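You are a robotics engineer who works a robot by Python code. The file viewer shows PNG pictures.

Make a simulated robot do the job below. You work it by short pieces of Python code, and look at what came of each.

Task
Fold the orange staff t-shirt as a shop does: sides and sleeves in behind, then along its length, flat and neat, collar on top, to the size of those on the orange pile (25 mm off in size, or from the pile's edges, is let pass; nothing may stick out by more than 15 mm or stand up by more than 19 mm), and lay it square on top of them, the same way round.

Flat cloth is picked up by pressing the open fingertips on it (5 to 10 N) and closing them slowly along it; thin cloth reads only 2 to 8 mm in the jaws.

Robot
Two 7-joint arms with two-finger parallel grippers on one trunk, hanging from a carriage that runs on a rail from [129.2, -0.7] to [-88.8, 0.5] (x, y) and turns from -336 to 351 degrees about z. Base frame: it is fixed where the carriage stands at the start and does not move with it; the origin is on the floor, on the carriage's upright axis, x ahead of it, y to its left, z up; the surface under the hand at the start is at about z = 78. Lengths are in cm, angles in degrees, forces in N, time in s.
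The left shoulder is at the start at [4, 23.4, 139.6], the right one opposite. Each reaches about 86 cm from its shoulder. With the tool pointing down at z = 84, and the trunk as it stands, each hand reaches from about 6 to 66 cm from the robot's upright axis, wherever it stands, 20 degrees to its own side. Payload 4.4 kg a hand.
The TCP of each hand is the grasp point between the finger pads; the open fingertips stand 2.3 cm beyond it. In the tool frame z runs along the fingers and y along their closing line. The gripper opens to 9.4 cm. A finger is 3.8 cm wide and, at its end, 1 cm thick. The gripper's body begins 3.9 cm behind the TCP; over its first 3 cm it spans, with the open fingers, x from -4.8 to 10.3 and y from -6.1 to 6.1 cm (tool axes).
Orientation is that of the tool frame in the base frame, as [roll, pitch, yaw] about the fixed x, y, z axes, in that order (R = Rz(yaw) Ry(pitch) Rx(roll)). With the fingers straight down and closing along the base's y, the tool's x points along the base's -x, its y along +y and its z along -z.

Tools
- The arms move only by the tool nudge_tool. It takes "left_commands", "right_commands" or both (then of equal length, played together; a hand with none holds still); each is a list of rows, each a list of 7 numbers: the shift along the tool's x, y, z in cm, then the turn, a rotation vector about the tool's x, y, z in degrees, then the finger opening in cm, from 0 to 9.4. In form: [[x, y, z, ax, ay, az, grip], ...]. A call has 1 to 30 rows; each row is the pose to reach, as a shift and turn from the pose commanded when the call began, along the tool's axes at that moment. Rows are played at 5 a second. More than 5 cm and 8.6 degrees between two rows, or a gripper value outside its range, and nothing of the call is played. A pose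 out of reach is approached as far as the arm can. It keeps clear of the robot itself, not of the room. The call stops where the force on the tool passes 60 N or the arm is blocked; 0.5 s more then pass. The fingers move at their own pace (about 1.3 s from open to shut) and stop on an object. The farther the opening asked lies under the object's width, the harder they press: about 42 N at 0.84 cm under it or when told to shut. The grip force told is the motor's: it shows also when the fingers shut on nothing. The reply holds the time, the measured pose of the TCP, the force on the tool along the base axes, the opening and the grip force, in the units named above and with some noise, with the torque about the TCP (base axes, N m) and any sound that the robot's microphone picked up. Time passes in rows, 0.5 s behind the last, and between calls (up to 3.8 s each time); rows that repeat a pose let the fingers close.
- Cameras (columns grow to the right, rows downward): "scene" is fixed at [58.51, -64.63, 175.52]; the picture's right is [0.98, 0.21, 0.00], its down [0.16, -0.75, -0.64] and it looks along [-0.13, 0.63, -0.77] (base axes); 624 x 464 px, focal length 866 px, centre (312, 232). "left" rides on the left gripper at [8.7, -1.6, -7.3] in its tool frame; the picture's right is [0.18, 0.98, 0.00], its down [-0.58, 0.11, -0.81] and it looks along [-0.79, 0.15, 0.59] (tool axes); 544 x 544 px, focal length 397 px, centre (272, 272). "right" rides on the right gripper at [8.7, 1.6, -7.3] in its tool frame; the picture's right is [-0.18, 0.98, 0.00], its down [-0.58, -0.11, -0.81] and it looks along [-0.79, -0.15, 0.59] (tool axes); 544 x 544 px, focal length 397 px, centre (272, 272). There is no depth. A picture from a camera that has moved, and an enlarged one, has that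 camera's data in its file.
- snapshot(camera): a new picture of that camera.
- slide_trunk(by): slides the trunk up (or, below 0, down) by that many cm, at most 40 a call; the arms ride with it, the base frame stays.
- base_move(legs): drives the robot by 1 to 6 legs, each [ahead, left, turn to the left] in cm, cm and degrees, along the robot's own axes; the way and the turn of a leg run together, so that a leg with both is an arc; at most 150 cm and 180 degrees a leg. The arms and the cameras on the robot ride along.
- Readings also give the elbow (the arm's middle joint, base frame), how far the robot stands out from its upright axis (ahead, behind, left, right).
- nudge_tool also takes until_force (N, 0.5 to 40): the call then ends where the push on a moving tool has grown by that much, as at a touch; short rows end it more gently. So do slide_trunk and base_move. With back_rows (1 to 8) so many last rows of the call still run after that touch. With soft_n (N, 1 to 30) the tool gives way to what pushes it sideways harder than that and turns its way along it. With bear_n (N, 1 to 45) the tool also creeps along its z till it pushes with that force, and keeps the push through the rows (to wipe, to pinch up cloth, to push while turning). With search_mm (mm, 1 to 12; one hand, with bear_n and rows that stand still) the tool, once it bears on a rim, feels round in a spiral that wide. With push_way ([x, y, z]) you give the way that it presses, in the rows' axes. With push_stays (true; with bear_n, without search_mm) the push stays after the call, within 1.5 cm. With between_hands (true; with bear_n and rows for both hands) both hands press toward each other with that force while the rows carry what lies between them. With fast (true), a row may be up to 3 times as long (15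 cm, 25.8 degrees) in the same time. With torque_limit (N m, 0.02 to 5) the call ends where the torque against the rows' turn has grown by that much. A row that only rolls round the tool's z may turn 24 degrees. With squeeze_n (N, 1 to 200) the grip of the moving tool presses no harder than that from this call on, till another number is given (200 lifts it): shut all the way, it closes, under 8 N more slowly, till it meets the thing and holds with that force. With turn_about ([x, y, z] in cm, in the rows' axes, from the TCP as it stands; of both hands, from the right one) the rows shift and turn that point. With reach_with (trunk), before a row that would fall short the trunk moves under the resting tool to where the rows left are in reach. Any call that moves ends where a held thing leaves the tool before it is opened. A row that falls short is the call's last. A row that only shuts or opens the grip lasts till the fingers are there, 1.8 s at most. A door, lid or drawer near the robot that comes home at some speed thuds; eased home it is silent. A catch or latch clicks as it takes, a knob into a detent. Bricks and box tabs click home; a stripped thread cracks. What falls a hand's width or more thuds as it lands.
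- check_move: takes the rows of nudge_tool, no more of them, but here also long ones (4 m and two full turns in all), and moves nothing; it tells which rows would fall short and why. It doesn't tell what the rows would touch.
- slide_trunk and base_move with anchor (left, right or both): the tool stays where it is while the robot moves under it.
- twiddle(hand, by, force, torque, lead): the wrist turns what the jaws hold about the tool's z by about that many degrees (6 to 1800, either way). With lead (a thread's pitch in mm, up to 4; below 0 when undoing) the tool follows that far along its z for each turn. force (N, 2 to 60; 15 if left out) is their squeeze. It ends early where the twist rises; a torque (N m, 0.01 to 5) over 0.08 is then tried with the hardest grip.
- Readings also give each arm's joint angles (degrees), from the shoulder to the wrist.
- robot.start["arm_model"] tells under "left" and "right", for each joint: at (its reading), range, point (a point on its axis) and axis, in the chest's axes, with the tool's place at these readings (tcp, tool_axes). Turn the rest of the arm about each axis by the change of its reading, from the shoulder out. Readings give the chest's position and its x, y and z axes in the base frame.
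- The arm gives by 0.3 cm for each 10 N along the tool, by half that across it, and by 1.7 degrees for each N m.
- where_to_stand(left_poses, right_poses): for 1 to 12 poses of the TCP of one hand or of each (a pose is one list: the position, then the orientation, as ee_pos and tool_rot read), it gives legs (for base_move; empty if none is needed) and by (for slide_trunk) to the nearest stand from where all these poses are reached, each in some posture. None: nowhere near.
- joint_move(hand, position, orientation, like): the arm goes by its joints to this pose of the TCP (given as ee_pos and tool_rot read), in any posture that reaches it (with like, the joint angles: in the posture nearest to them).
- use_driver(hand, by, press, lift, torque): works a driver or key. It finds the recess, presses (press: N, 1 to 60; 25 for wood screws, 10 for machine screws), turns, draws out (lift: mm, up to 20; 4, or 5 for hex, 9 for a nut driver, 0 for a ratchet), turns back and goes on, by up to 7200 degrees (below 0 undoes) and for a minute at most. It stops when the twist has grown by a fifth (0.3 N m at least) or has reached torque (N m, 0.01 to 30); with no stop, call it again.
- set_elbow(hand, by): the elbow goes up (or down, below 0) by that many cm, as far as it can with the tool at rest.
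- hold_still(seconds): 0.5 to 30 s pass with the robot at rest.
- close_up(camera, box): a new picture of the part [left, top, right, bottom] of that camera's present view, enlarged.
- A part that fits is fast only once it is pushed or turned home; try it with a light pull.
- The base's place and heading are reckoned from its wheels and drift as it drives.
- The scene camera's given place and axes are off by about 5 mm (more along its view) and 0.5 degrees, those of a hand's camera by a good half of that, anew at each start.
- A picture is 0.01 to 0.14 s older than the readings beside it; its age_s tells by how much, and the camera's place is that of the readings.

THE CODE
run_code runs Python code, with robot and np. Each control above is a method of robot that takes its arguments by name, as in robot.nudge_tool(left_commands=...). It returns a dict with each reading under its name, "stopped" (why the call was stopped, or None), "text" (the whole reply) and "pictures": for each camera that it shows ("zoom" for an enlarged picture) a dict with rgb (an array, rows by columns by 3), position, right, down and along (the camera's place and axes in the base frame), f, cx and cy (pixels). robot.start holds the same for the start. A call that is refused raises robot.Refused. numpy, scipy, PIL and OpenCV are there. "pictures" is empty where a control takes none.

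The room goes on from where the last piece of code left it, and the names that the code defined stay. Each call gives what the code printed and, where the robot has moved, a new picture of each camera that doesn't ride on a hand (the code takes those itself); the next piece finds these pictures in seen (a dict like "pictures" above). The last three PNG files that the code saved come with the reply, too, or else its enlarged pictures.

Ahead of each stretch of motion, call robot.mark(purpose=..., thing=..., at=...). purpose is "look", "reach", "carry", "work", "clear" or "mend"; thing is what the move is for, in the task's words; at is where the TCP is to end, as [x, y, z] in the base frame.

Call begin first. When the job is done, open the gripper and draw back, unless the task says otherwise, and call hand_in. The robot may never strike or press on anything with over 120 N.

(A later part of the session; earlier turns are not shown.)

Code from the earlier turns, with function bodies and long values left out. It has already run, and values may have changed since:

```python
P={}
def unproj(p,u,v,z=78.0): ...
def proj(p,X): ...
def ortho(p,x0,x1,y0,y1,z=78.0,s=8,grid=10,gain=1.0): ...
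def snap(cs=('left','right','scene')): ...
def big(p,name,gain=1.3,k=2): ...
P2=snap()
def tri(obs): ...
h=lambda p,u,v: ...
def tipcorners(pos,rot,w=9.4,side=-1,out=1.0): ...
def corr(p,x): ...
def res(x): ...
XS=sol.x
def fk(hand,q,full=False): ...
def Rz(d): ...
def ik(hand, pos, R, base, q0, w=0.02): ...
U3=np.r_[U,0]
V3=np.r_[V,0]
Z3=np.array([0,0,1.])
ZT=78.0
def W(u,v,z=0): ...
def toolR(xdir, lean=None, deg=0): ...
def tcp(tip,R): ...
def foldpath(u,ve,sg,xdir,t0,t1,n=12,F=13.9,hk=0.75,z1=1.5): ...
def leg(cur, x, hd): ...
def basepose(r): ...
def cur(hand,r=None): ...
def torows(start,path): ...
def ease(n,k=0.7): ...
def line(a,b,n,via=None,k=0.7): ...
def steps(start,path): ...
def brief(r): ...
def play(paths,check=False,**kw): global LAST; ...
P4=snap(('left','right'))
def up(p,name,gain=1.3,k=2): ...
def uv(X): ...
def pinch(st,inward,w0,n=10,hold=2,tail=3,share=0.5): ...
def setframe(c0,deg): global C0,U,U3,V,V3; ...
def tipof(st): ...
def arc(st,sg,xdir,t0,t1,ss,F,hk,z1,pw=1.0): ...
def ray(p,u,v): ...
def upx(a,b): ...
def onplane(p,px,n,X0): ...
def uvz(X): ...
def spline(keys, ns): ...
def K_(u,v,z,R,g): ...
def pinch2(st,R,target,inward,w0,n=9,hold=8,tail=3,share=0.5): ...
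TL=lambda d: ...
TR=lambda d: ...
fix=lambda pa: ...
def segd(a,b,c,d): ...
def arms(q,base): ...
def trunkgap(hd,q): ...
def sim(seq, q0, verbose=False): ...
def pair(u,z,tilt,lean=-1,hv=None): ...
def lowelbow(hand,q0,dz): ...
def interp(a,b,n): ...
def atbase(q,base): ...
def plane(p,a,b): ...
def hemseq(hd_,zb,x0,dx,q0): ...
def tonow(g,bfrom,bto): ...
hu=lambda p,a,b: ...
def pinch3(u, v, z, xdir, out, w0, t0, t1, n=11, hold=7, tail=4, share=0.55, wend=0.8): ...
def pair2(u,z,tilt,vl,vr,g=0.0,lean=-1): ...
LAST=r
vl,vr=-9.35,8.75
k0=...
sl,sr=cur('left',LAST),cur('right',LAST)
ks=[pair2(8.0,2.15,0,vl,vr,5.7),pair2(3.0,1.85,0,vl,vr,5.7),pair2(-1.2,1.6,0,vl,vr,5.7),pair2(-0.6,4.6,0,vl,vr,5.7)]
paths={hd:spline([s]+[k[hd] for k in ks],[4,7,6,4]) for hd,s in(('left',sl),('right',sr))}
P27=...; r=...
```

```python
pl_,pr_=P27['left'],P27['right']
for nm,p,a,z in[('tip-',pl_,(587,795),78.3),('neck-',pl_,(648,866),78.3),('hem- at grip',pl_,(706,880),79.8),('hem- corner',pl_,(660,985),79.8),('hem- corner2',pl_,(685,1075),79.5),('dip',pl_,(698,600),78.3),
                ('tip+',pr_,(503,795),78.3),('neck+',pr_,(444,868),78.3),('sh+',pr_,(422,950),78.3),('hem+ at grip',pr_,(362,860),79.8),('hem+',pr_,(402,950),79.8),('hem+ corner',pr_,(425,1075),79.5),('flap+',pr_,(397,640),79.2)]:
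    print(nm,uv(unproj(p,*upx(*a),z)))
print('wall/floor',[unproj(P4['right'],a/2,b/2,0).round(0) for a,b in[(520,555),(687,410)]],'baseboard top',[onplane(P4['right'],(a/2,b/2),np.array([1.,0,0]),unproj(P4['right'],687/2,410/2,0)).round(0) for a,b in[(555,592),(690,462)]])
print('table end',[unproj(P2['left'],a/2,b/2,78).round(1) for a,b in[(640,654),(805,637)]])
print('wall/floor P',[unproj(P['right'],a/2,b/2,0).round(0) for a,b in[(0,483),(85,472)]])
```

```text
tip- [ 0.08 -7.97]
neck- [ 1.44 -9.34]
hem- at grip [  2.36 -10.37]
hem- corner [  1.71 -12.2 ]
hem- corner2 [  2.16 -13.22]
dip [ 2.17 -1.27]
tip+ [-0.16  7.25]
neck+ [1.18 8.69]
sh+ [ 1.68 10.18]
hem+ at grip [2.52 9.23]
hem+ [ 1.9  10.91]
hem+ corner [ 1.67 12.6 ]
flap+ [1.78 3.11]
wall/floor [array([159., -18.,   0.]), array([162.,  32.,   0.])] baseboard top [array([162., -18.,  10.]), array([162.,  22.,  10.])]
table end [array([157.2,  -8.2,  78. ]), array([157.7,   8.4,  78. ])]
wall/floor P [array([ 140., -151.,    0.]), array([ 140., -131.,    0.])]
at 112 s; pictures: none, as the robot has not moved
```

```python
qnow={hd:LAST[hd+'_joint angles'] for hd in('left','right')}
vl,vr=-10.45,9.75
PA=13.0;PD=np.array([np.cos(np.radians(PA)),np.sin(np.radians(PA)),0]);PU=np.array([PD[1],-PD[0],0]);PC=np.array([111.75,11.65,0])
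def Wp(u,d,z): return PC+u*PU+d*PD+np.array([0,0,ZT+z])
def pairp(u,z,tilt,g=0.0,dc=0.0,hv=10.1):
    out={}
    for hd,sg in(('left',1),('right',-1)):
        R=toolR(sg*PD,-PU,tilt);out[hd]=(tcp(Wp(u,dc+sg*hv,z),R),R,g)
    return out
def sim2(seq,q0):
    q={k:np.array(v,float) for k,v in q0.items()}
    for item in seq:
        if item[0]=='elbow':
            q[item[1]],e=lowelbow(item[1],q[item[1]],item[2]);print('elbow',item[1],e.round(0));continue
        base,g=item;es=[]
        for hd in g:
            q[hd],e,el=ik(hd,g[hd][0],g[hd][1],base,q[hd]);es.append(float(round(e,1)))
        a=arms(q,base)
        print(np.round(base,0),g['left'][0].round(0),es,q['left'].round(0),q['right'].round(0),'elL',a['left'][1].round(0),'elR',a['right'][1].round(0))
    return q
b0=(77.3,-0.37,139.65,-183.2);b1=(77.3,-0.37,161,-183.2)
seq=[(b0,pair2(5.3,0.5,19,vl,vr)),(b0,pair2(10,7,4,vl,vr)),(b0,pair2(17,14.5,-8,vl,vr))]
q=sim2(seq,qnow)
for bx,dz in((113,-4),(110,-4),(110,-6)):
    b2=(bx,-0.65,161,-76)
    print(bx,dz);q2=dict(q);q2['left'],e=lowelbow('left',q['left'],dz);print(e.round(0))
    A=atbase(q2,b2);print(A['left'][0].round(1),A['right'][0].round(1))
    sim2([(b2,pairp(35,33,8)),(b2,pairp(27,27,10)),(b2,pairp(17,18,15)),(b2,pairp(6.5,7,32)),(b2,pairp(-2,6,0))],q2)
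```

```text
[  77.   -0.  140. -183.] [ 28. -10.  81.] [0.0, 0.0] [ 38.   8. -59.  44.  49. -83. -62.] [ 29.  -9. -15.  42.   6. -90. -72.] elL [ 47. -25. 111.] elR [ 54.  18. 109.]
[  77.   -0.  140. -183.] [ 33. -11.  87.] [0.0, 0.0] [ 28.  23. -58.  86.  39. -87. -43.] [ 10.  -5. -20.  84.   0. -99. -67.] elL [ 53. -35. 109.] elR [ 65.  19. 103.]
[  77.   -0.  140. -183.] [ 41. -11.  95.] [0.0, 0.0] [ 20.  32. -58. 116.  27. -94. -30.] [  -3.   -2.  -27.  113.   -7. -104.  -64.] elL [ 58. -40. 109.] elR [ 74.  21. 102.]
113 -4
[ 11.  36. -35.]
[134.2 -32.4 116.1] [114.5 -36.6 116.1]
[113.  -1. 161. -76.] [129. -20. 113.] [0.0, 0.0] [ -7.  26. -50. 126.   4. -96. -36.] [-23.   6. -32. 125. -12. -95. -60.] elL [150.   7. 126.] elR [ 86.   1. 125.]
[113.  -1. 161. -76.] [128. -12. 107.] [0.0, 0.0] [-17.  29. -55. 121.  -8. -82. -30.] [-34.  10. -35. 119. -18. -78. -53.] elL [150.  13. 128.] elR [ 82.   7. 129.]
[113.  -1. 161. -76.] [125.  -2.  98.] [0.0, 0.0] [-26.  28. -61. 103. -27. -62. -16.] [-42.  11. -38. 101. -33. -52. -37.] elL [148.  18. 130.] elR [ 81.  11. 132.]
[113.  -1. 161. -76.] [123.   9.  87.] [0.0, 0.0] [-22.  16. -80.  58. -68. -56.  38.] [-29.   9. -65.  54. -80. -50.  36.] elL [141.  16. 127.] elR [ 84.   5. 128.]
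[113.  -1. 161. -76.] [121.  16.  86.] [0.0, 0.0] [-20.  20. -85.  66. -25. -47.  12.] [-27.  13. -70.  62. -31. -45.   3.] elL [143.  15. 127.] elR [ 82.   4. 128.]
110 -4
[ 11.  36. -35.]
[131.2 -32.4 116.1] [111.5 -36.6 116.1]
[110.  -1. 161. -76.] [129. -20. 113.] [0.0, 0.0] [ -8.  30. -46. 127.   8. -94. -38.] [-20.   3. -35. 122. -14. -96. -58.] elL [149.   8. 127.] elR [ 86.   0. 125.]
[110.  -1. 161. -76.] [128. -12. 107.] [0.0, 0.0] [-19.  33. -52. 122.  -5. -80. -32.] [-31.   7. -39. 116. -20. -80. -51.] elL [149.  14. 129.] elR [ 81.   6. 128.]
[110.  -1. 161. -76.] [125.  -2.  98.] [0.0, 0.0] [-28.  31. -56. 104. -25. -59. -18.] [-39.   9. -42.  99. -35. -56. -34.] elL [146.  19. 131.] elR [ 79.  10. 130.]
[110.  -1. 161. -76.] [123.   9.  87.] [0.0, 0.0] [-24.  19. -76.  60. -70. -53.  38.] [-27.   6. -67.  52. -78. -52.  34.] elL [140.  17. 127.] elR [ 83.   5. 127.]
[110.  -1. 161. -76.] [121.  16.  86.] [0.0, 0.0] [-20.  23. -84.  68. -25. -45.  11.] [-27.  10. -70.  60. -31. -46.   2.] elL [142.  15. 127.] elR [ 81.   4. 127.]
110 -6
[  8.  31. -37.]
[131.2 -32.4 116.1] [111.5 -36.6 116.1]
[110.  -1. 161. -76.] [129. -20. 113.] [0.0, 0.0] [-17.  21. -35. 127.   2. -95. -51.] [-20.   3. -35. 122. -14. -96. -58.] elL [143.  12. 126.] elR [ 86.   0. 125.]
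[110.  -1. 161. -76.] [128. -12. 107.] [0.0, 0.0] [-28.  24. -39. 122.  -8. -78. -45.] [-31.   7. -39. 116. -20. -80. -51.] elL [143.  18. 129.] elR [ 81.   6. 128.]
[110.  -1. 161. -76.] [125.  -2.  98.] [0.0, 0.0] [-38.  23. -42. 104. -26. -53. -32.] [-39.   9. -42.  99. -35. -56. -34.] elL [141.  23. 132.] elR [ 79.  10. 130.]
[110.  -1. 161. -76.] [123.   9.  87.] [0.0, 0.0] [-28.  18. -67.  60. -77. -49.  36.] [-27.   6. -67.  52. -78. -52.  34.] elL [138.  19. 128.] elR [ 83.   5. 127.]
[110.  -1. 161. -76.] [121.  16.  86.] [0.0, 0.0] [-24.  23. -76.  68. -26. -44.   5.] [-27.  10. -70.  60. -31. -46.   2.] elL [142.  17. 128.] elR [ 81.   4. 127.]
at 112 s; pictures: none, as the robot has not moved
```

```python
def scoop(ui,v,xdir,w0,dz,n=13,hold=8,tail=4,wend=1.3):
    def pose(w,extra=0):
        zi=0.7+0.15*(w-wend)/(w0-wend);t=np.degrees(np.arcsin(zi/(w+0.7)))
        R=toolR(xdir,-U3,t);c=W(ui-extra-w/2*np.cos(np.radians(t)),v,zi-w/2*np.sin(np.radians(t))+dz)
        return tcp(c,R),R
    rows=[pose(w0)+(w0,)]*hold
    ws=list(np.linspace(w0,0,n+1)[1:])+[0]*tail;prev=w0
    for w in ws:
        ww=max(prev,wend);rows.append(pose(ww,-0.05*(w0-ww))+(w,));prev=w
    return rows
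SC_={'left':scoop(5.8,vl,-V3,6.2,1.15),'right':scoop(5.8,vr,V3,6.2,1.15)}
paths={hd:line(cur(hd,LAST),SC_[hd][0],6,via=SC_[hd][0][0]+Z3*2.6) for hd in SC_}
r=play(paths,check=True)
if 'every row' in r['text']:
    robot.mark(purpose="reach",thing="shoulders of the folded orange t-shirt",at=[float(a) for a in (SC_['right'][-1][0]-Z3*1.15).round(1)])
    r=play(paths)
    P28=snap(('left','right'))
    up(P28['left'],'left.png',1.1);up(P28['right'],'right.png',1.1)
    r=play(SC_,check=True)
```

```text
left steps (np.float64(1.06), np.float64(1.48))
right steps (np.float64(1.07), np.float64(1.59))
every row is in reach
left steps (np.float64(1.06), np.float64(1.48))
right steps (np.float64(1.07), np.float64(1.59))
t 113.7 stopped None
left [25.91, -9.92, 81.9] [-173.1, 0.1, -95.0] F [-1.5, -0.1, -0.6] w 6.08 gf 0.0 q [36.9, 12.3, -60.0, 54.8, 43.9, -76.6, -56.0] el [48.2, -27.6, 110.9]
right [27.73, 10.13, 81.81] [172.6, 0.0, 84.8] F [2.4, 0.6, -0.2] w 6.08 gf 0.1 q [25.3, -7.3, -17.5, 52.2, 3.8, -85.4, -69.7] el [55.8, 18.6, 107.4]
["left joints allow a turn about the tool's z of: [120.0, -260.0]", "right joints allow a turn about the tool's z of: [50.0, -120.0]"]
left steps (np.float64(0.25), np.float64(3.3))
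right steps (np.float64(0.25), np.float64(3.3))
every row is in reach
at 114 s; pictures: scene, left.png, right.png
```

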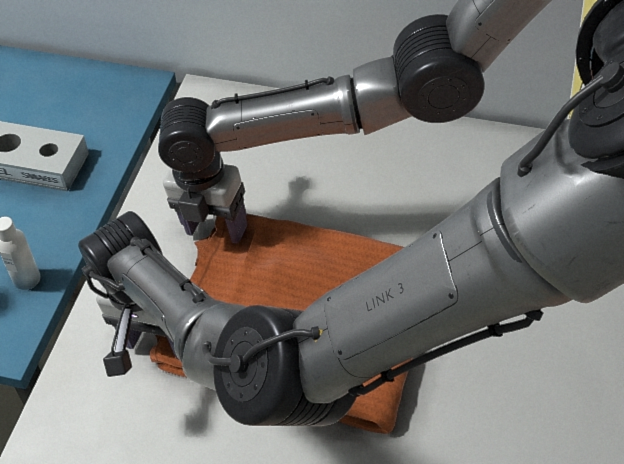

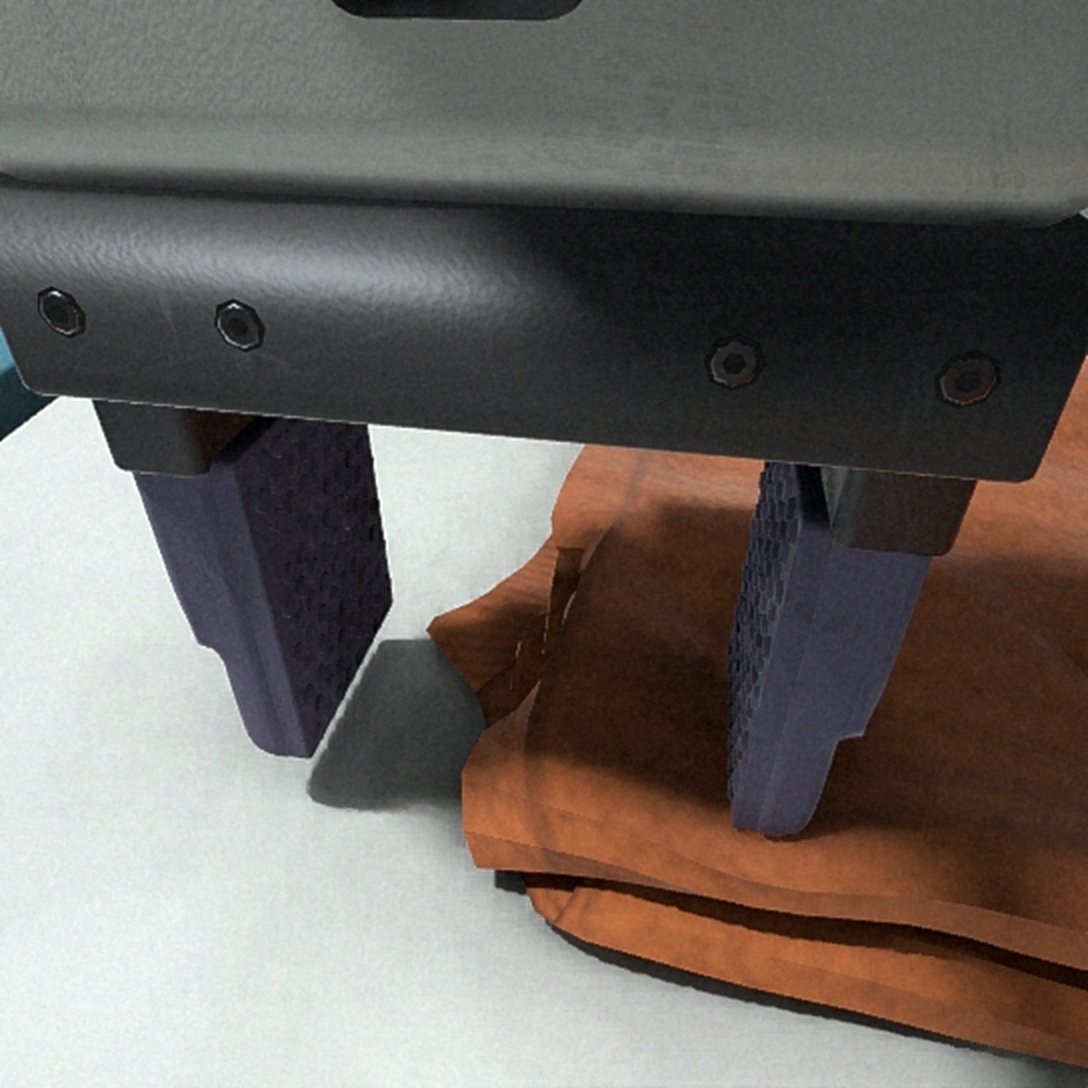

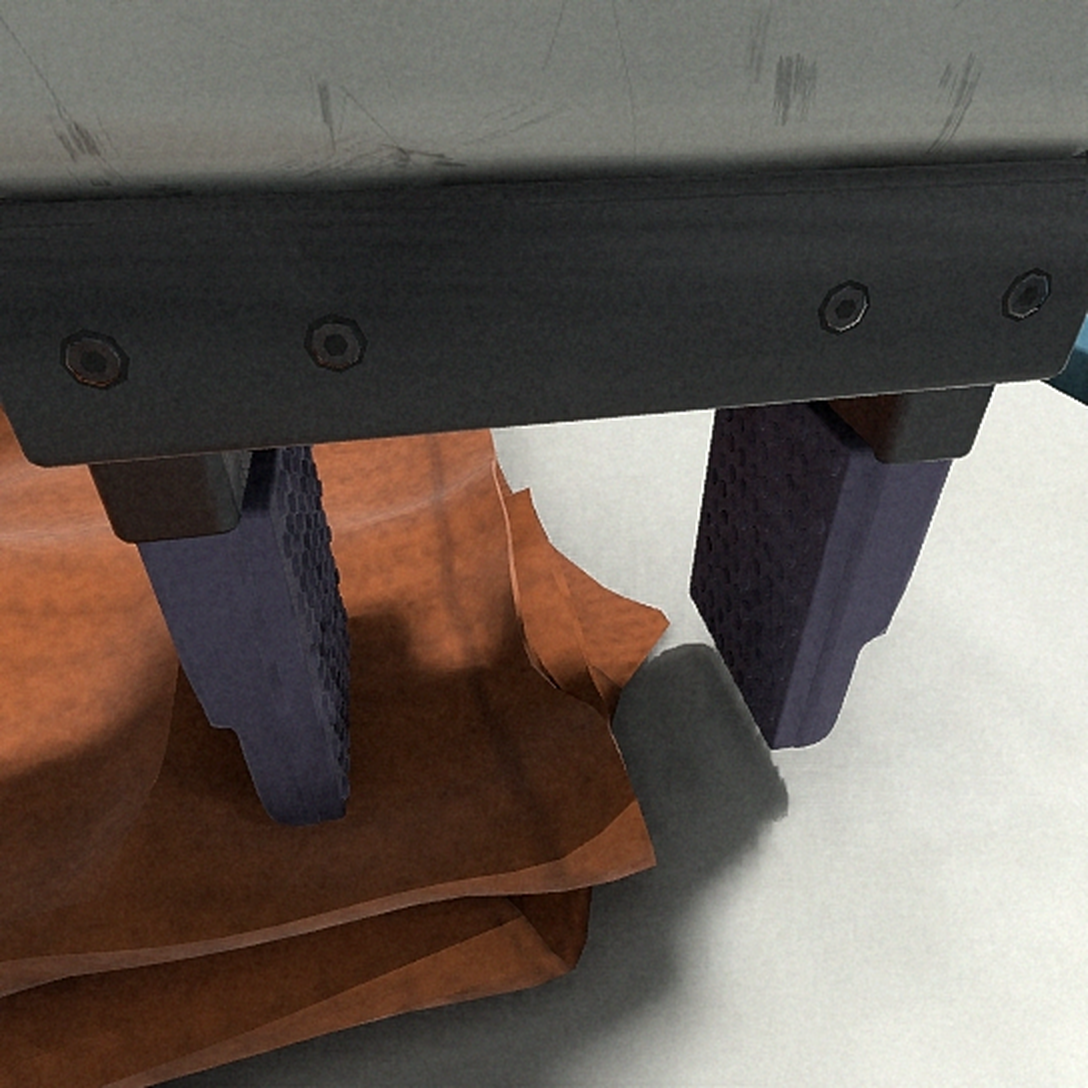

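```python
r=play(SC_,bear_n=7)
P29=snap()
up(P29['left'],'left.png',1.3);up(P29['right'],'right.png',1.3)
ortho(corr(P29['scene'],XS),15,75,-25,25,z=79.2,s=18,gain=1.2,grid=5).save('o_scene.png')
print(uvz(tipof(cur('left',LAST))),uvz(tipof(cur('right',LAST))))
```

```text
left steps (np.float64(0.25), np.float64(3.3))
right steps (np.float64(0.25), np.float64(3.3))
t 123.7 stopped None
left [27.94, -10.05, 80.96] [-159.7, -0.1, -95.1] F [-4.3, -1.4, 5.8] w 0.72 gf 16.7 q [38.7, 7.6, -58.9, 43.2, 50.1, -84.1, -62.5] el [47.2, -24.5, 111.4]
right [29.75, 10.01, 80.74] [159.9, -0.1, 84.8] F [0.6, 0.1, 7.6] w 0.7 gf 11.7 q [29.9, -8.6, -15.7, 40.6, 7.2, -90.7, -71.3] el [53.3, 17.9, 109.1]
["left joints allow a turn about the tool's z of: [110.0, -250.0]", "right joints allow a turn about the tool's z of: [110.0, -110.0]"]
[  5.28 -10.4    0.8 ] [5.29 9.75 0.58]
at 124 s; pictures: scene, left.png, right.png, o_scene.png
```

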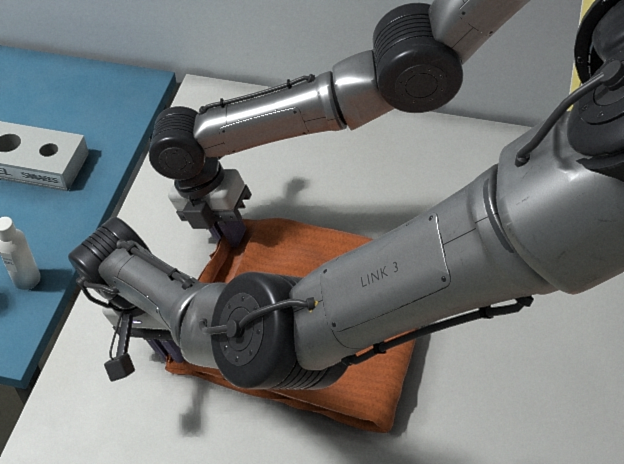

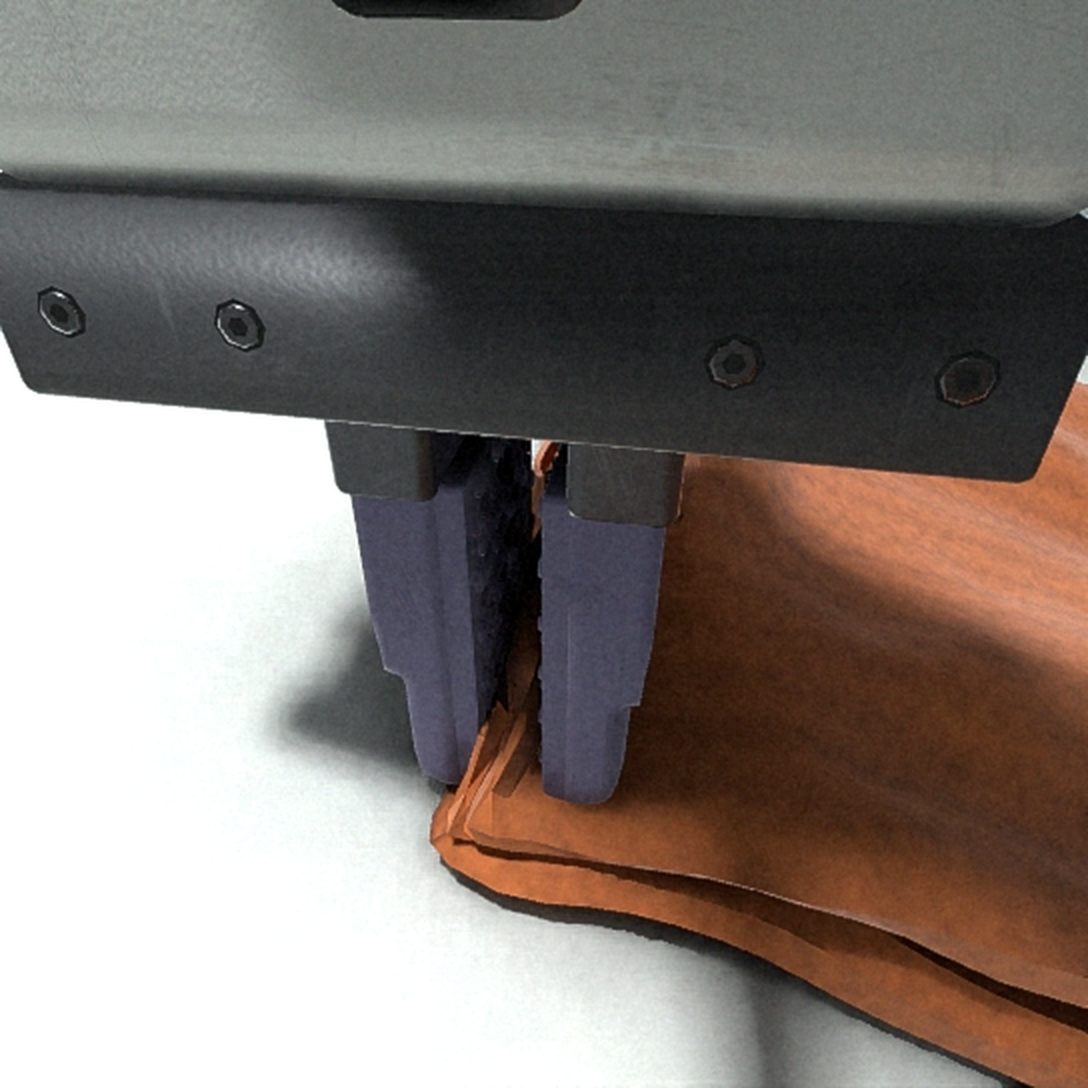

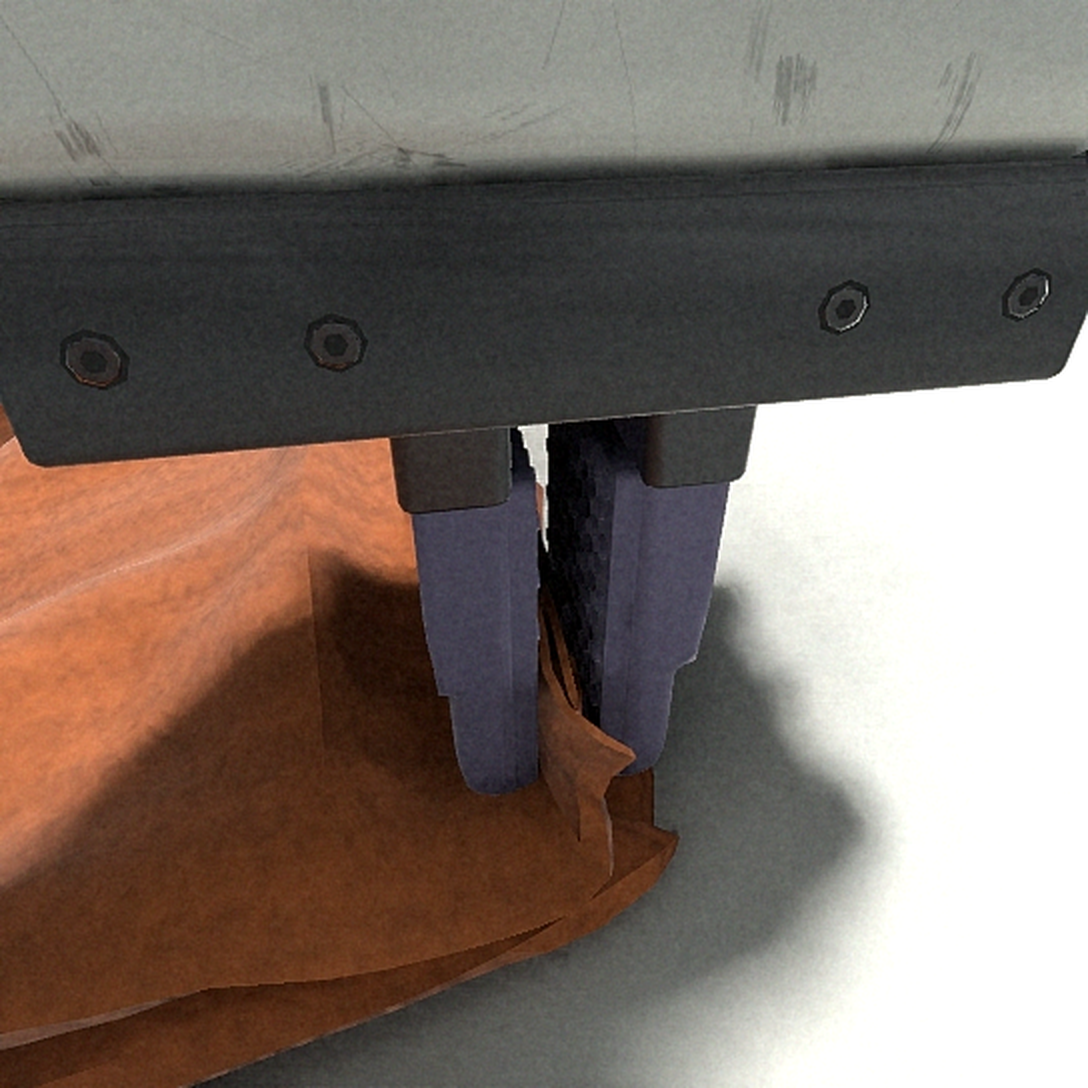

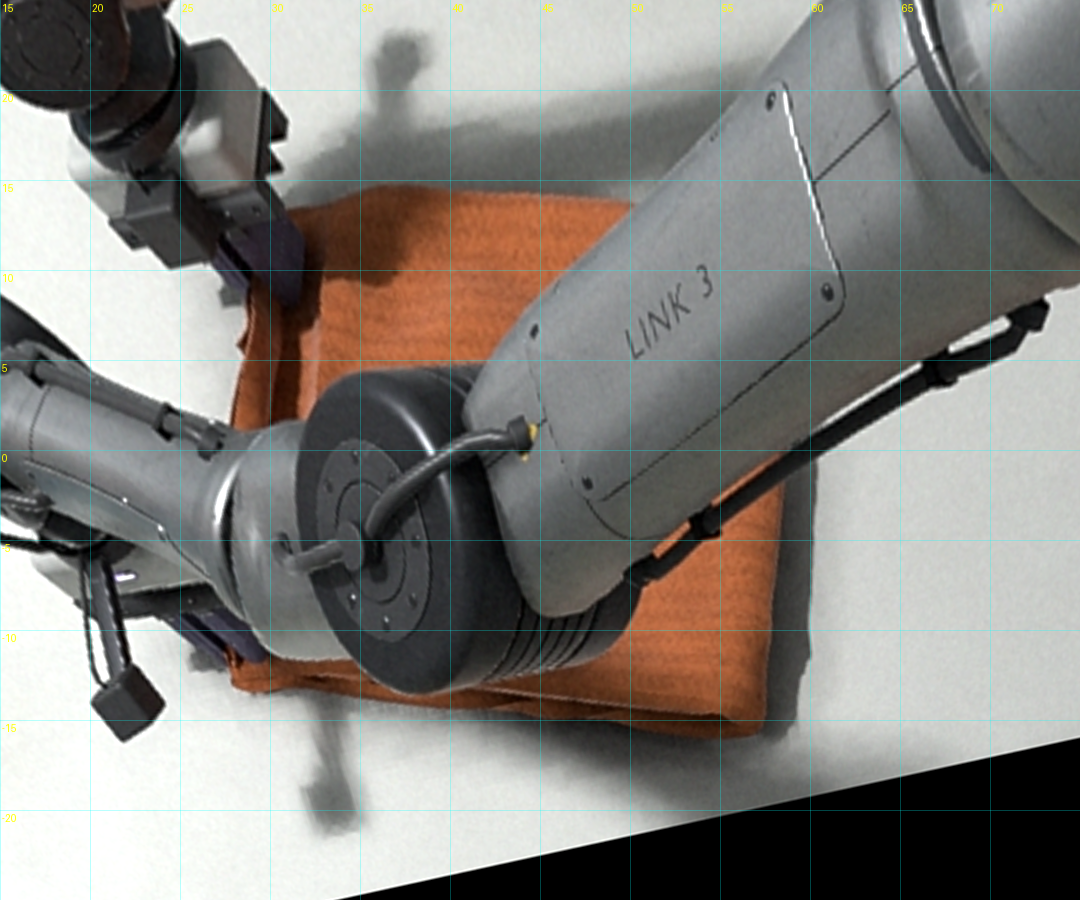

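```python
sl,sr=cur('left',LAST),cur('right',LAST)
ks=[pair2(6.8,3.6,12,vl,vr),pair2(10,7.5,2,vl,vr)]
paths={hd:spline([(s[0],s[1],0)]+[k[hd] for k in ks],[5,5]) for hd,s in(('left',sl),('right',sr))}
r=play(paths,check=True)
if 'every row' in r['text']:
    robot.mark(purpose="carry",thing="folded orange t-shirt",at=[float(a) for a in ks[-1]['right'][0].round(1)])
    r=play(paths)
    P30=snap()
    up(P30['left'],'left.png',1.3);up(P30['right'],'right.png',1.3)
    r=robot.close_up(camera='scene',box=[130,200,330,400]);big(r['pictures']['zoom'],'z1.png')
```

```text
left steps (np.float64(1.39), np.float64(2.63))
right steps (np.float64(1.39), np.float64(2.62))
every row is in reach
left steps (np.float64(1.39), np.float64(2.63))
right steps (np.float64(1.39), np.float64(2.62))
t 126.3 stopped None
left [33.58, -10.68, 87.5] [-177.9, 0.1, -95.1] F [-1.3, 0.3, 0.2] w 0.45 gf 42.1 q [28.3, 24.6, -59.8, 88.5, 38.3, -85.6, -40.9] el [53.3, -35.7, 109.4]
right [35.43, 9.58, 87.41] [177.5, 0.0, 85.2] F [0.4, -1.7, -0.7] w 0.62 gf 8.7 q [9.0, -3.8, -21.5, 86.3, 0.8, -98.3, -66.4] el [65.7, 20.1, 103.3]
["left joints allow a turn about the tool's z of: [150.0, -210.0]", "right joints allow a turn about the tool's z of: [30.0, -150.0]"]
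at 128 s; pictures: scene, left.png, right.png, z1.png
```

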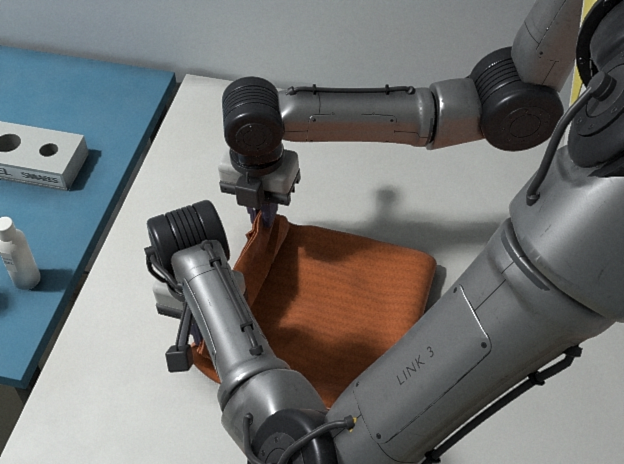

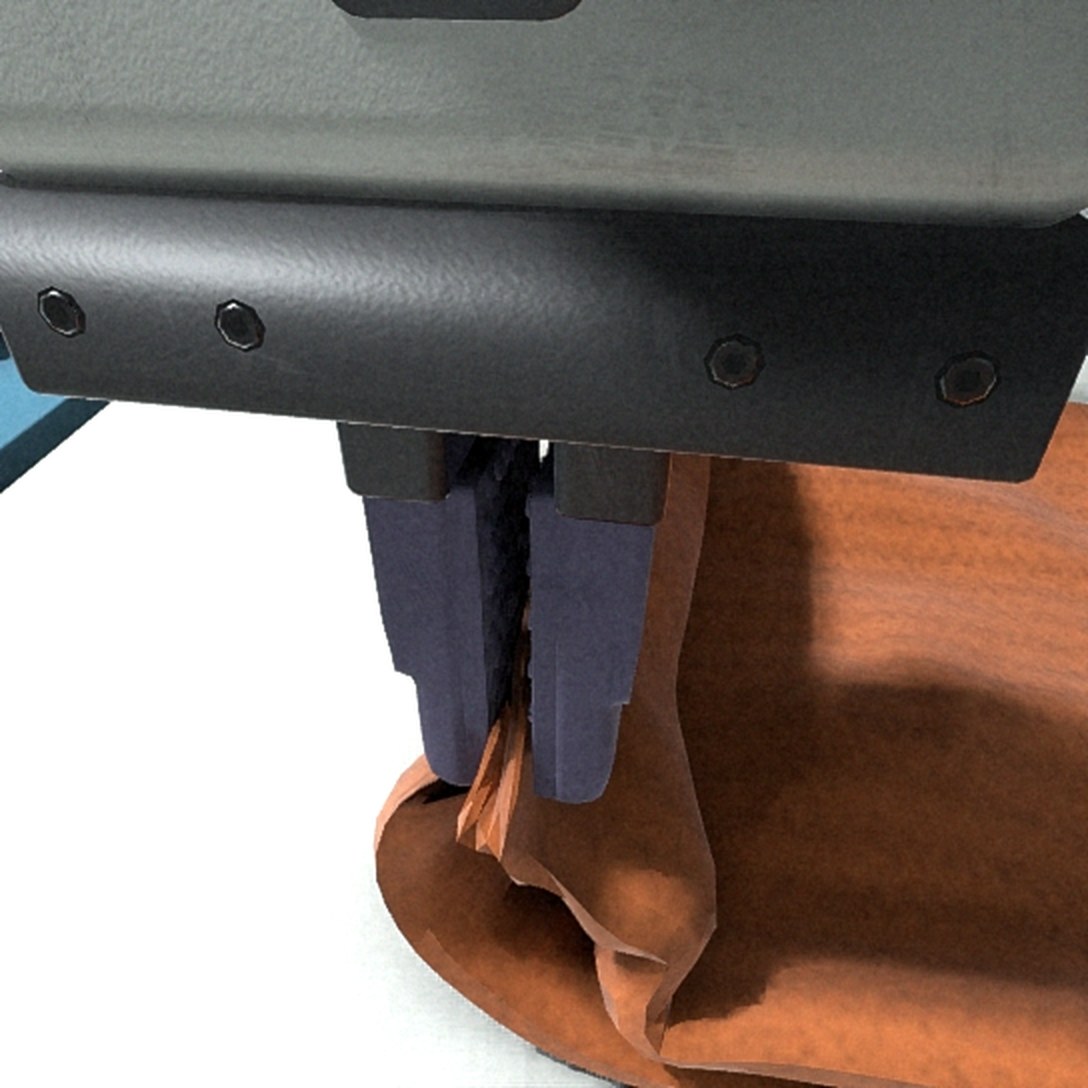

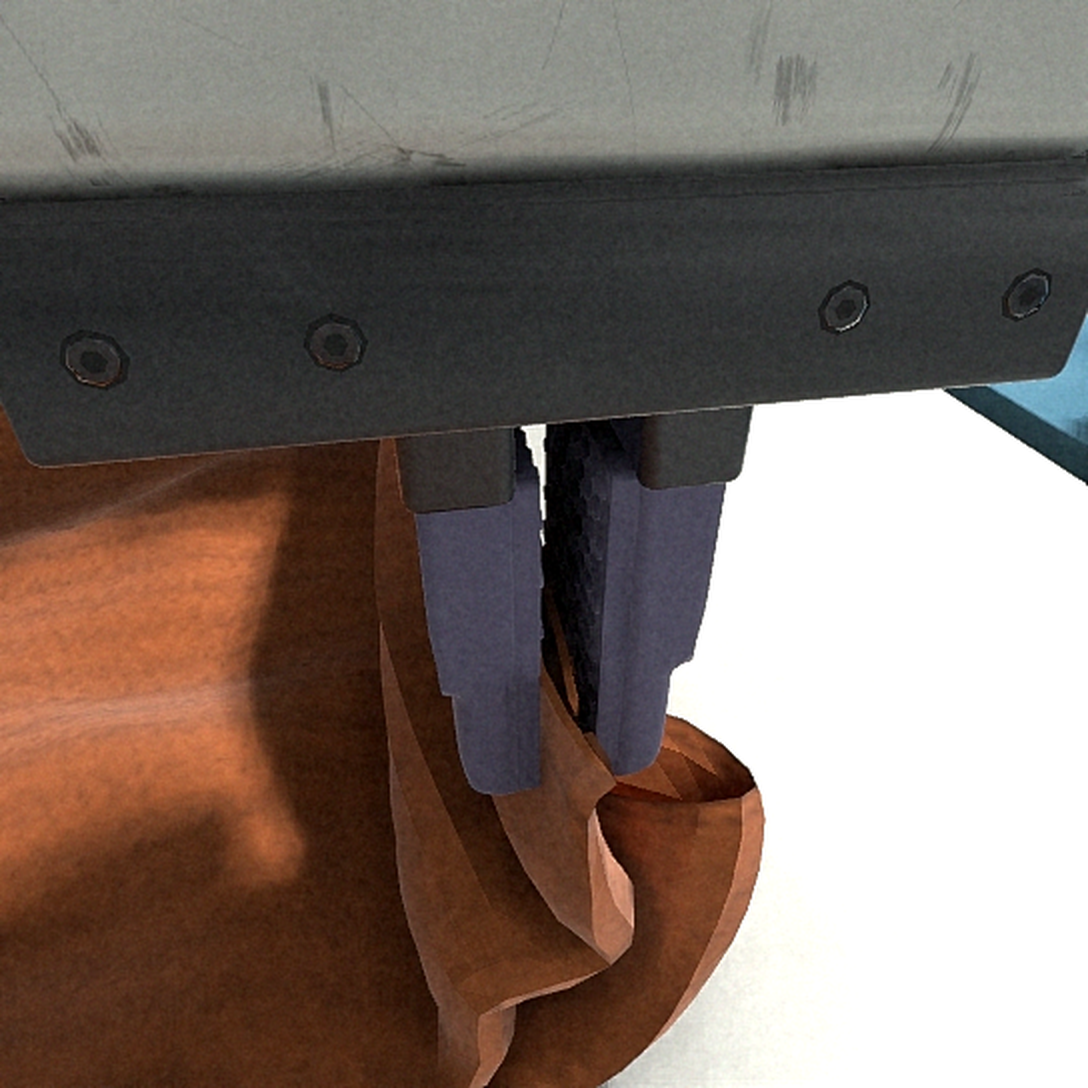

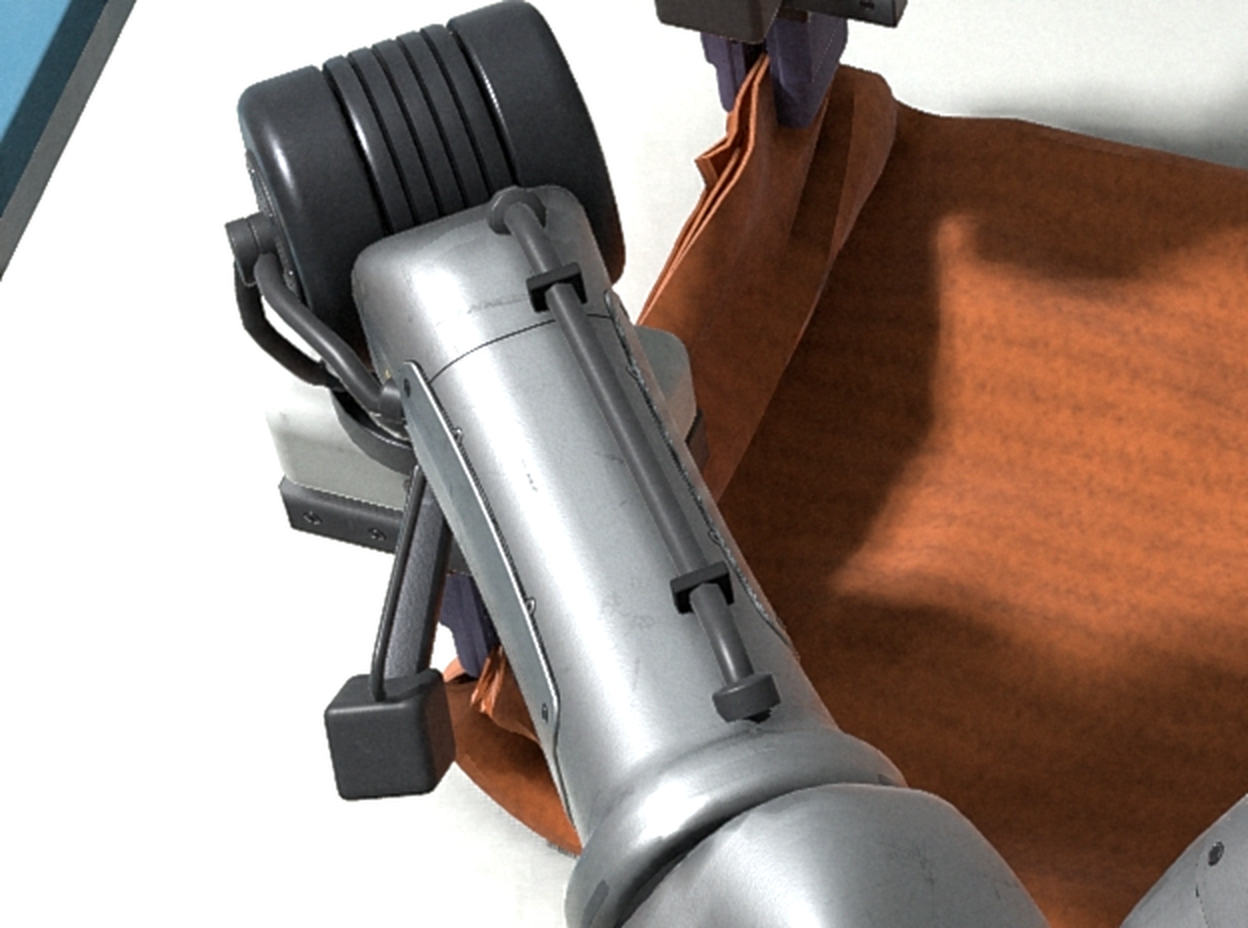

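```python
r=robot.close_up(camera='left',box=[230,60,400,230]); up(r['pictures']['zoom'],'z1.png',1.7);ZL=r['pictures']['zoom']
r=robot.close_up(camera='right',box=[140,60,310,230]); up(r['pictures']['zoom'],'z2.png',1.7);ZR=r['pictures']['zoom']
r=robot.close_up(camera='scene',box=[160,310,264,388]);big(r['pictures']['zoom'],'z3.png',1.6);ZS=corr(r['pictures']['zoom'],XS)
for z in(78.5,80,82,84): print(z,uvz(unproj(P30['left'],*upx(376,840),z)),uvz(unproj(P30['right'],*upx(757,790),z)))
print(uvz(tipof(cur('left',LAST))),uvz(tipof(cur('right',LAST))))
```

```text
78.5 [ 6.46 -9.54  0.5 ] [5.   7.85 0.5 ]
80 [  6.94 -10.43   2.  ] [5.6  8.84 2.  ]
82 [  7.57 -11.63   4.  ] [ 6.39 10.16  4.  ]
84 [  8.19 -12.83   6.  ] [ 7.19 11.48  6.  ]
[ 10.24 -10.51   7.2 ] [10.3   9.83  7.11]
at 133 s; pictures: z1.png, z2.png, z3.png
```

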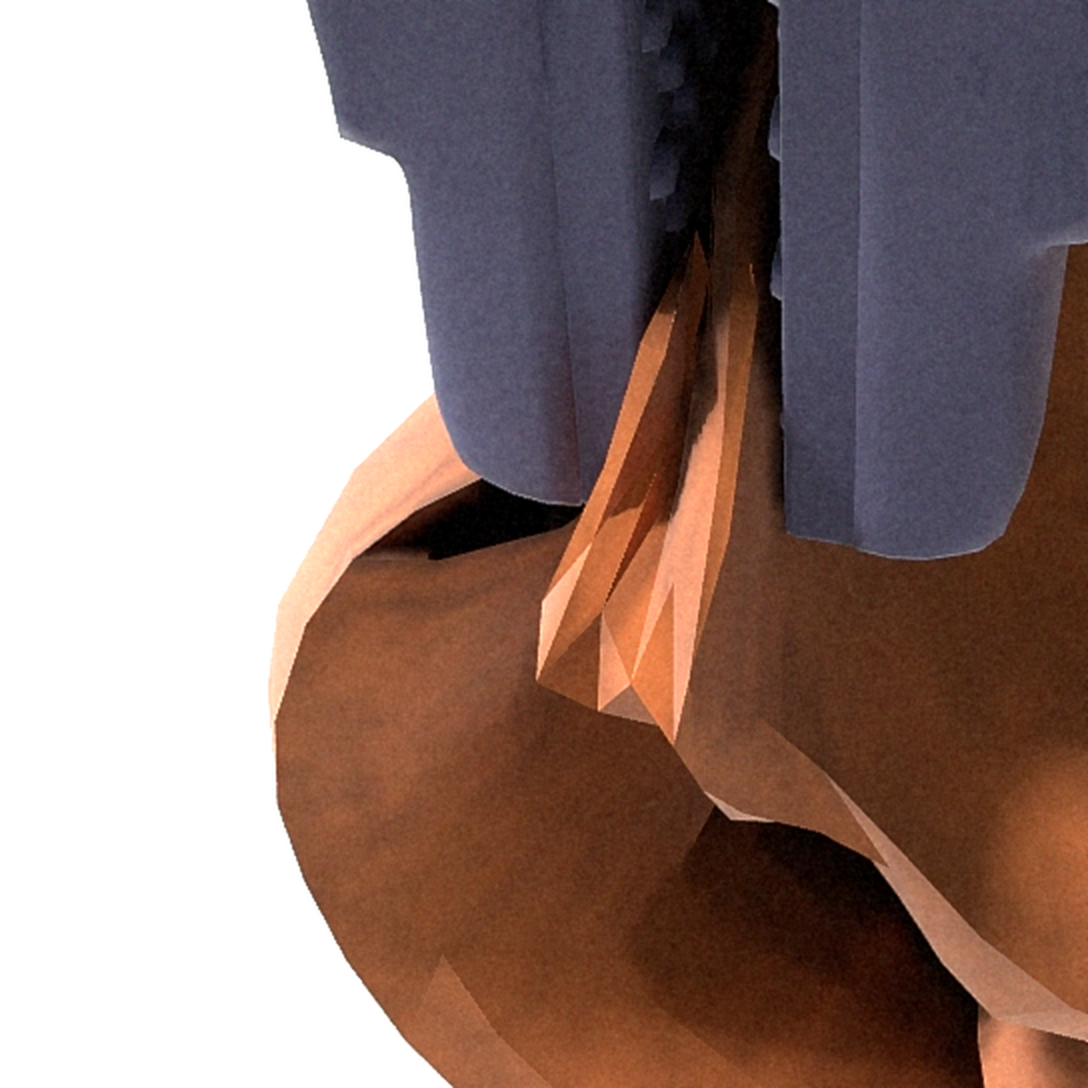

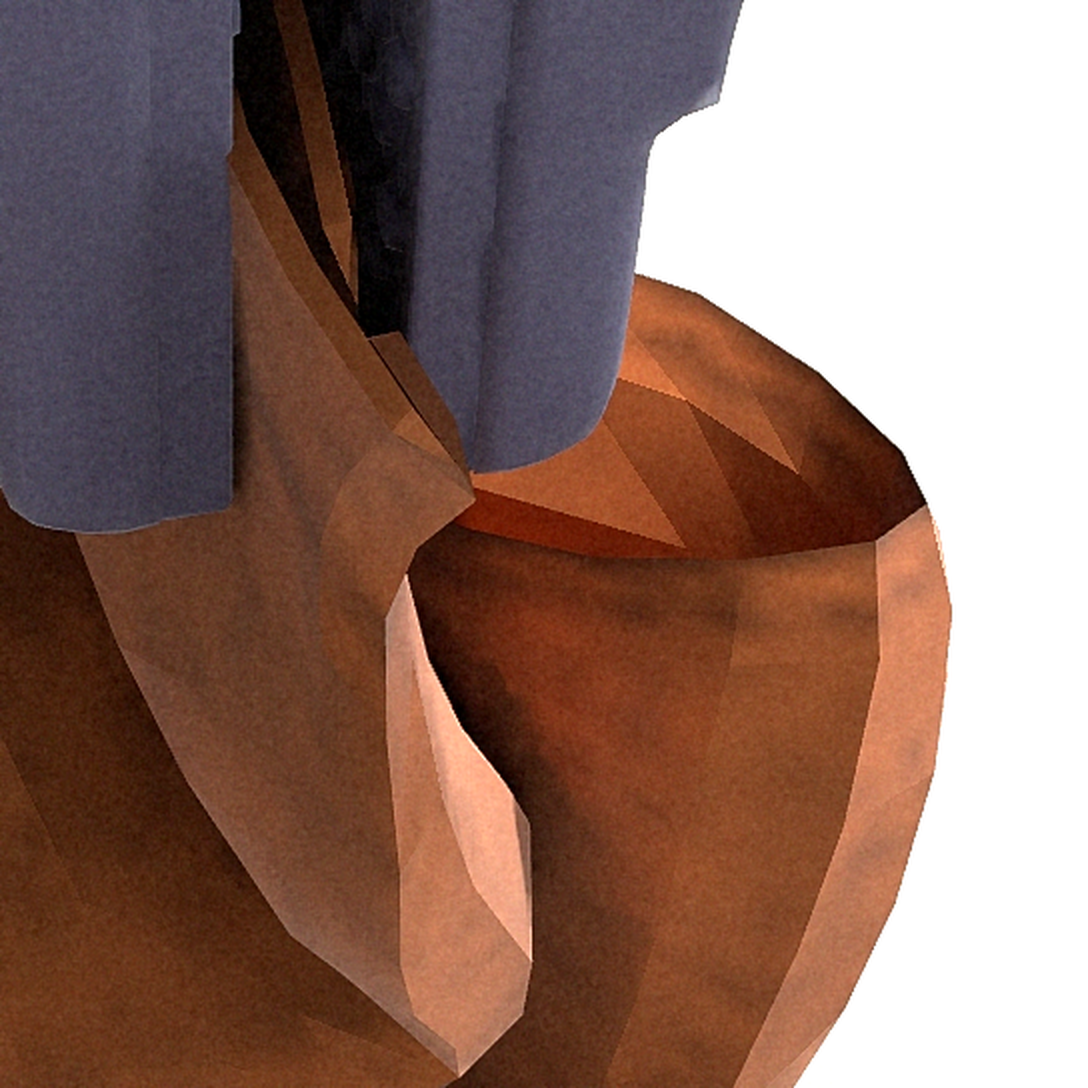

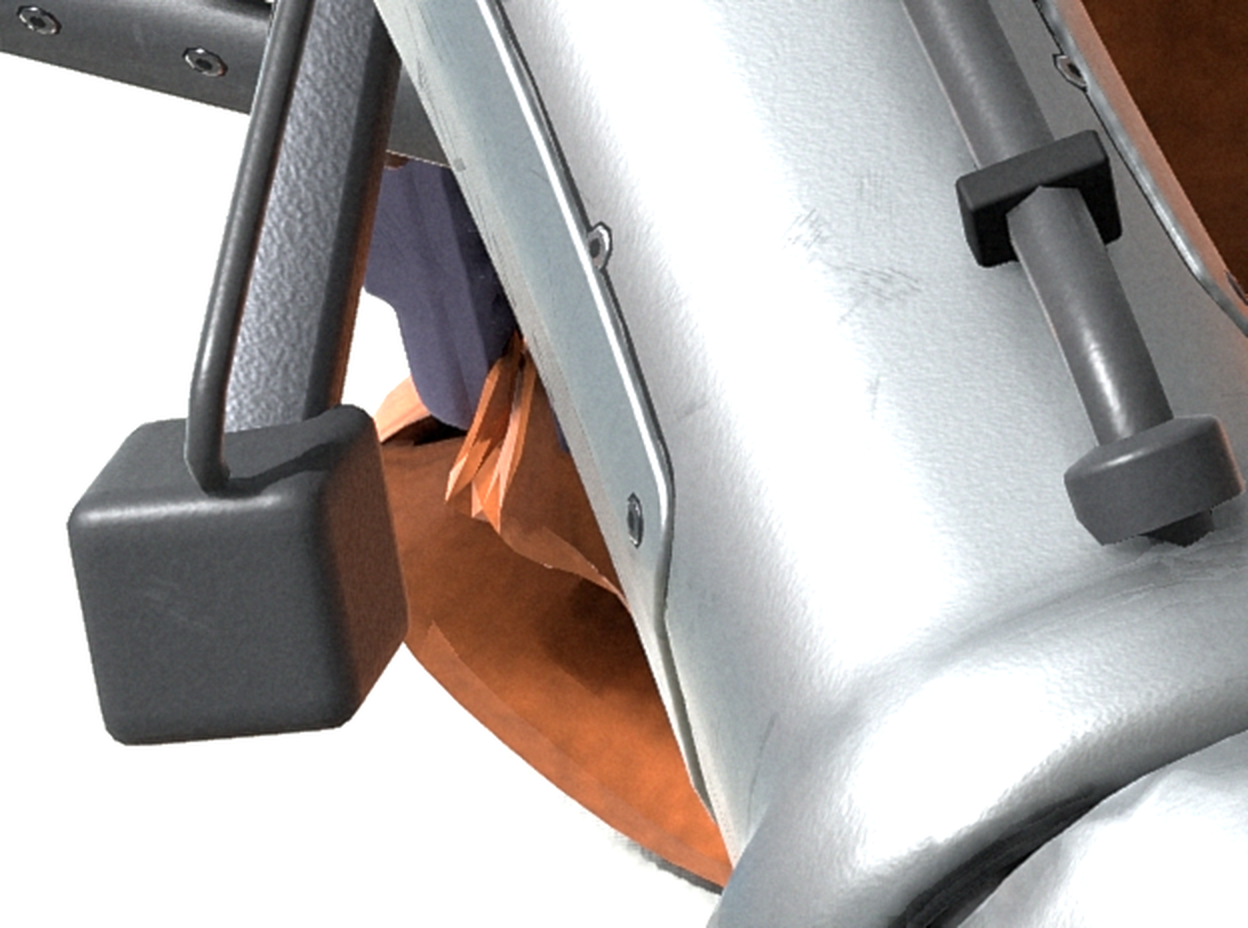

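```python
def scoop2(ui,v,xdir,w0,dz,n=17,hold=8,tail=4,wend=1.3,tmax=18,z0=1.0):
    def pose(w,extra=0):
        t=min(tmax,np.degrees(np.arcsin(z0/(w+0.7))))
        R=toolR(xdir,-U3,t);c=W(ui-extra-w/2*np.cos(np.radians(t)),v,z0-w/2*np.sin(np.radians(t))+dz)
        return tcp(c,R),R
    rows=[pose(w0)+(w0,)]*hold
    ws=list(np.linspace(w0,0,n+1)[1:])+[0]*tail;prev=w0
    for w in ws:
        ww=max(prev,wend);rows.append(pose(ww,-0.03*(w0-ww))+(w,));prev=w
    return rows
SC_={'left':scoop2(7.9,vl,-V3,8.3,1.6),'right':scoop2(7.9,vr,V3,8.3,1.6)}
sl,sr=cur('left',LAST),cur('right',LAST)
ks=[pair2(6.6,3.9,14,vl,vr,0),pair2(5.1,1.7,24,vl,vr,0),pair2(4.2,2.4,15,vl,vr,3.2)]
paths={hd:fix(spline([(s[0],s[1],0)]+[k[hd] for k in ks]+[SC_[hd][0]],[5,4,4,6])) for hd,s in(('left',sl),('right',sr))}
r=play(paths,check=True)
if 'every row' in r['text']:
    robot.mark(purpose="mend",thing="shoulders of the folded orange t-shirt, set down for a deeper grip",at=[float(a) for a in SC_['right'][0][0].round(1)])
    r=play(paths)
    P31=snap()
    up(P31['left'],'left.png',1.2);up(P31['right'],'right.png',1.2)
    ortho(corr(P31['scene'],XS),15,75,-25,25,z=79.2,s=18,gain=1.2,grid=5).save('o_scene.png')
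```

```text
left steps (np.float64(1.39), np.float64(3.28))
right steps (np.float64(1.38), np.float64(3.29))
every row is in reach
left steps (np.float64(1.39), np.float64(3.28))
right steps (np.float64(1.38), np.float64(3.29))
t 141.8 stopped None
left [27.03, -10.0, 82.39] [-173.4, 0.0, -95.1] F [-1.1, -0.8, 0.8] w 8.37 gf 0.0 q [35.3, 14.1, -59.6, 59.8, 42.9, -78.2, -54.0] el [49.0, -28.8, 110.4]
right [28.78, 10.12, 82.42] [173.9, 0.1, 84.7] F [1.1, -0.1, 0.2] w 8.36 gf 0.1 q [22.3, -6.1, -19.1, 58.5, 4.1, -87.2, -68.5] el [57.5, 19.2, 106.4]
["left joints allow a turn about the tool's z of: [130.0, -250.0]", "right joints allow a turn about the tool's z of: [40.0, -120.0]"]
at 142 s; pictures: scene, left.png, right.png, o_scene.png
```

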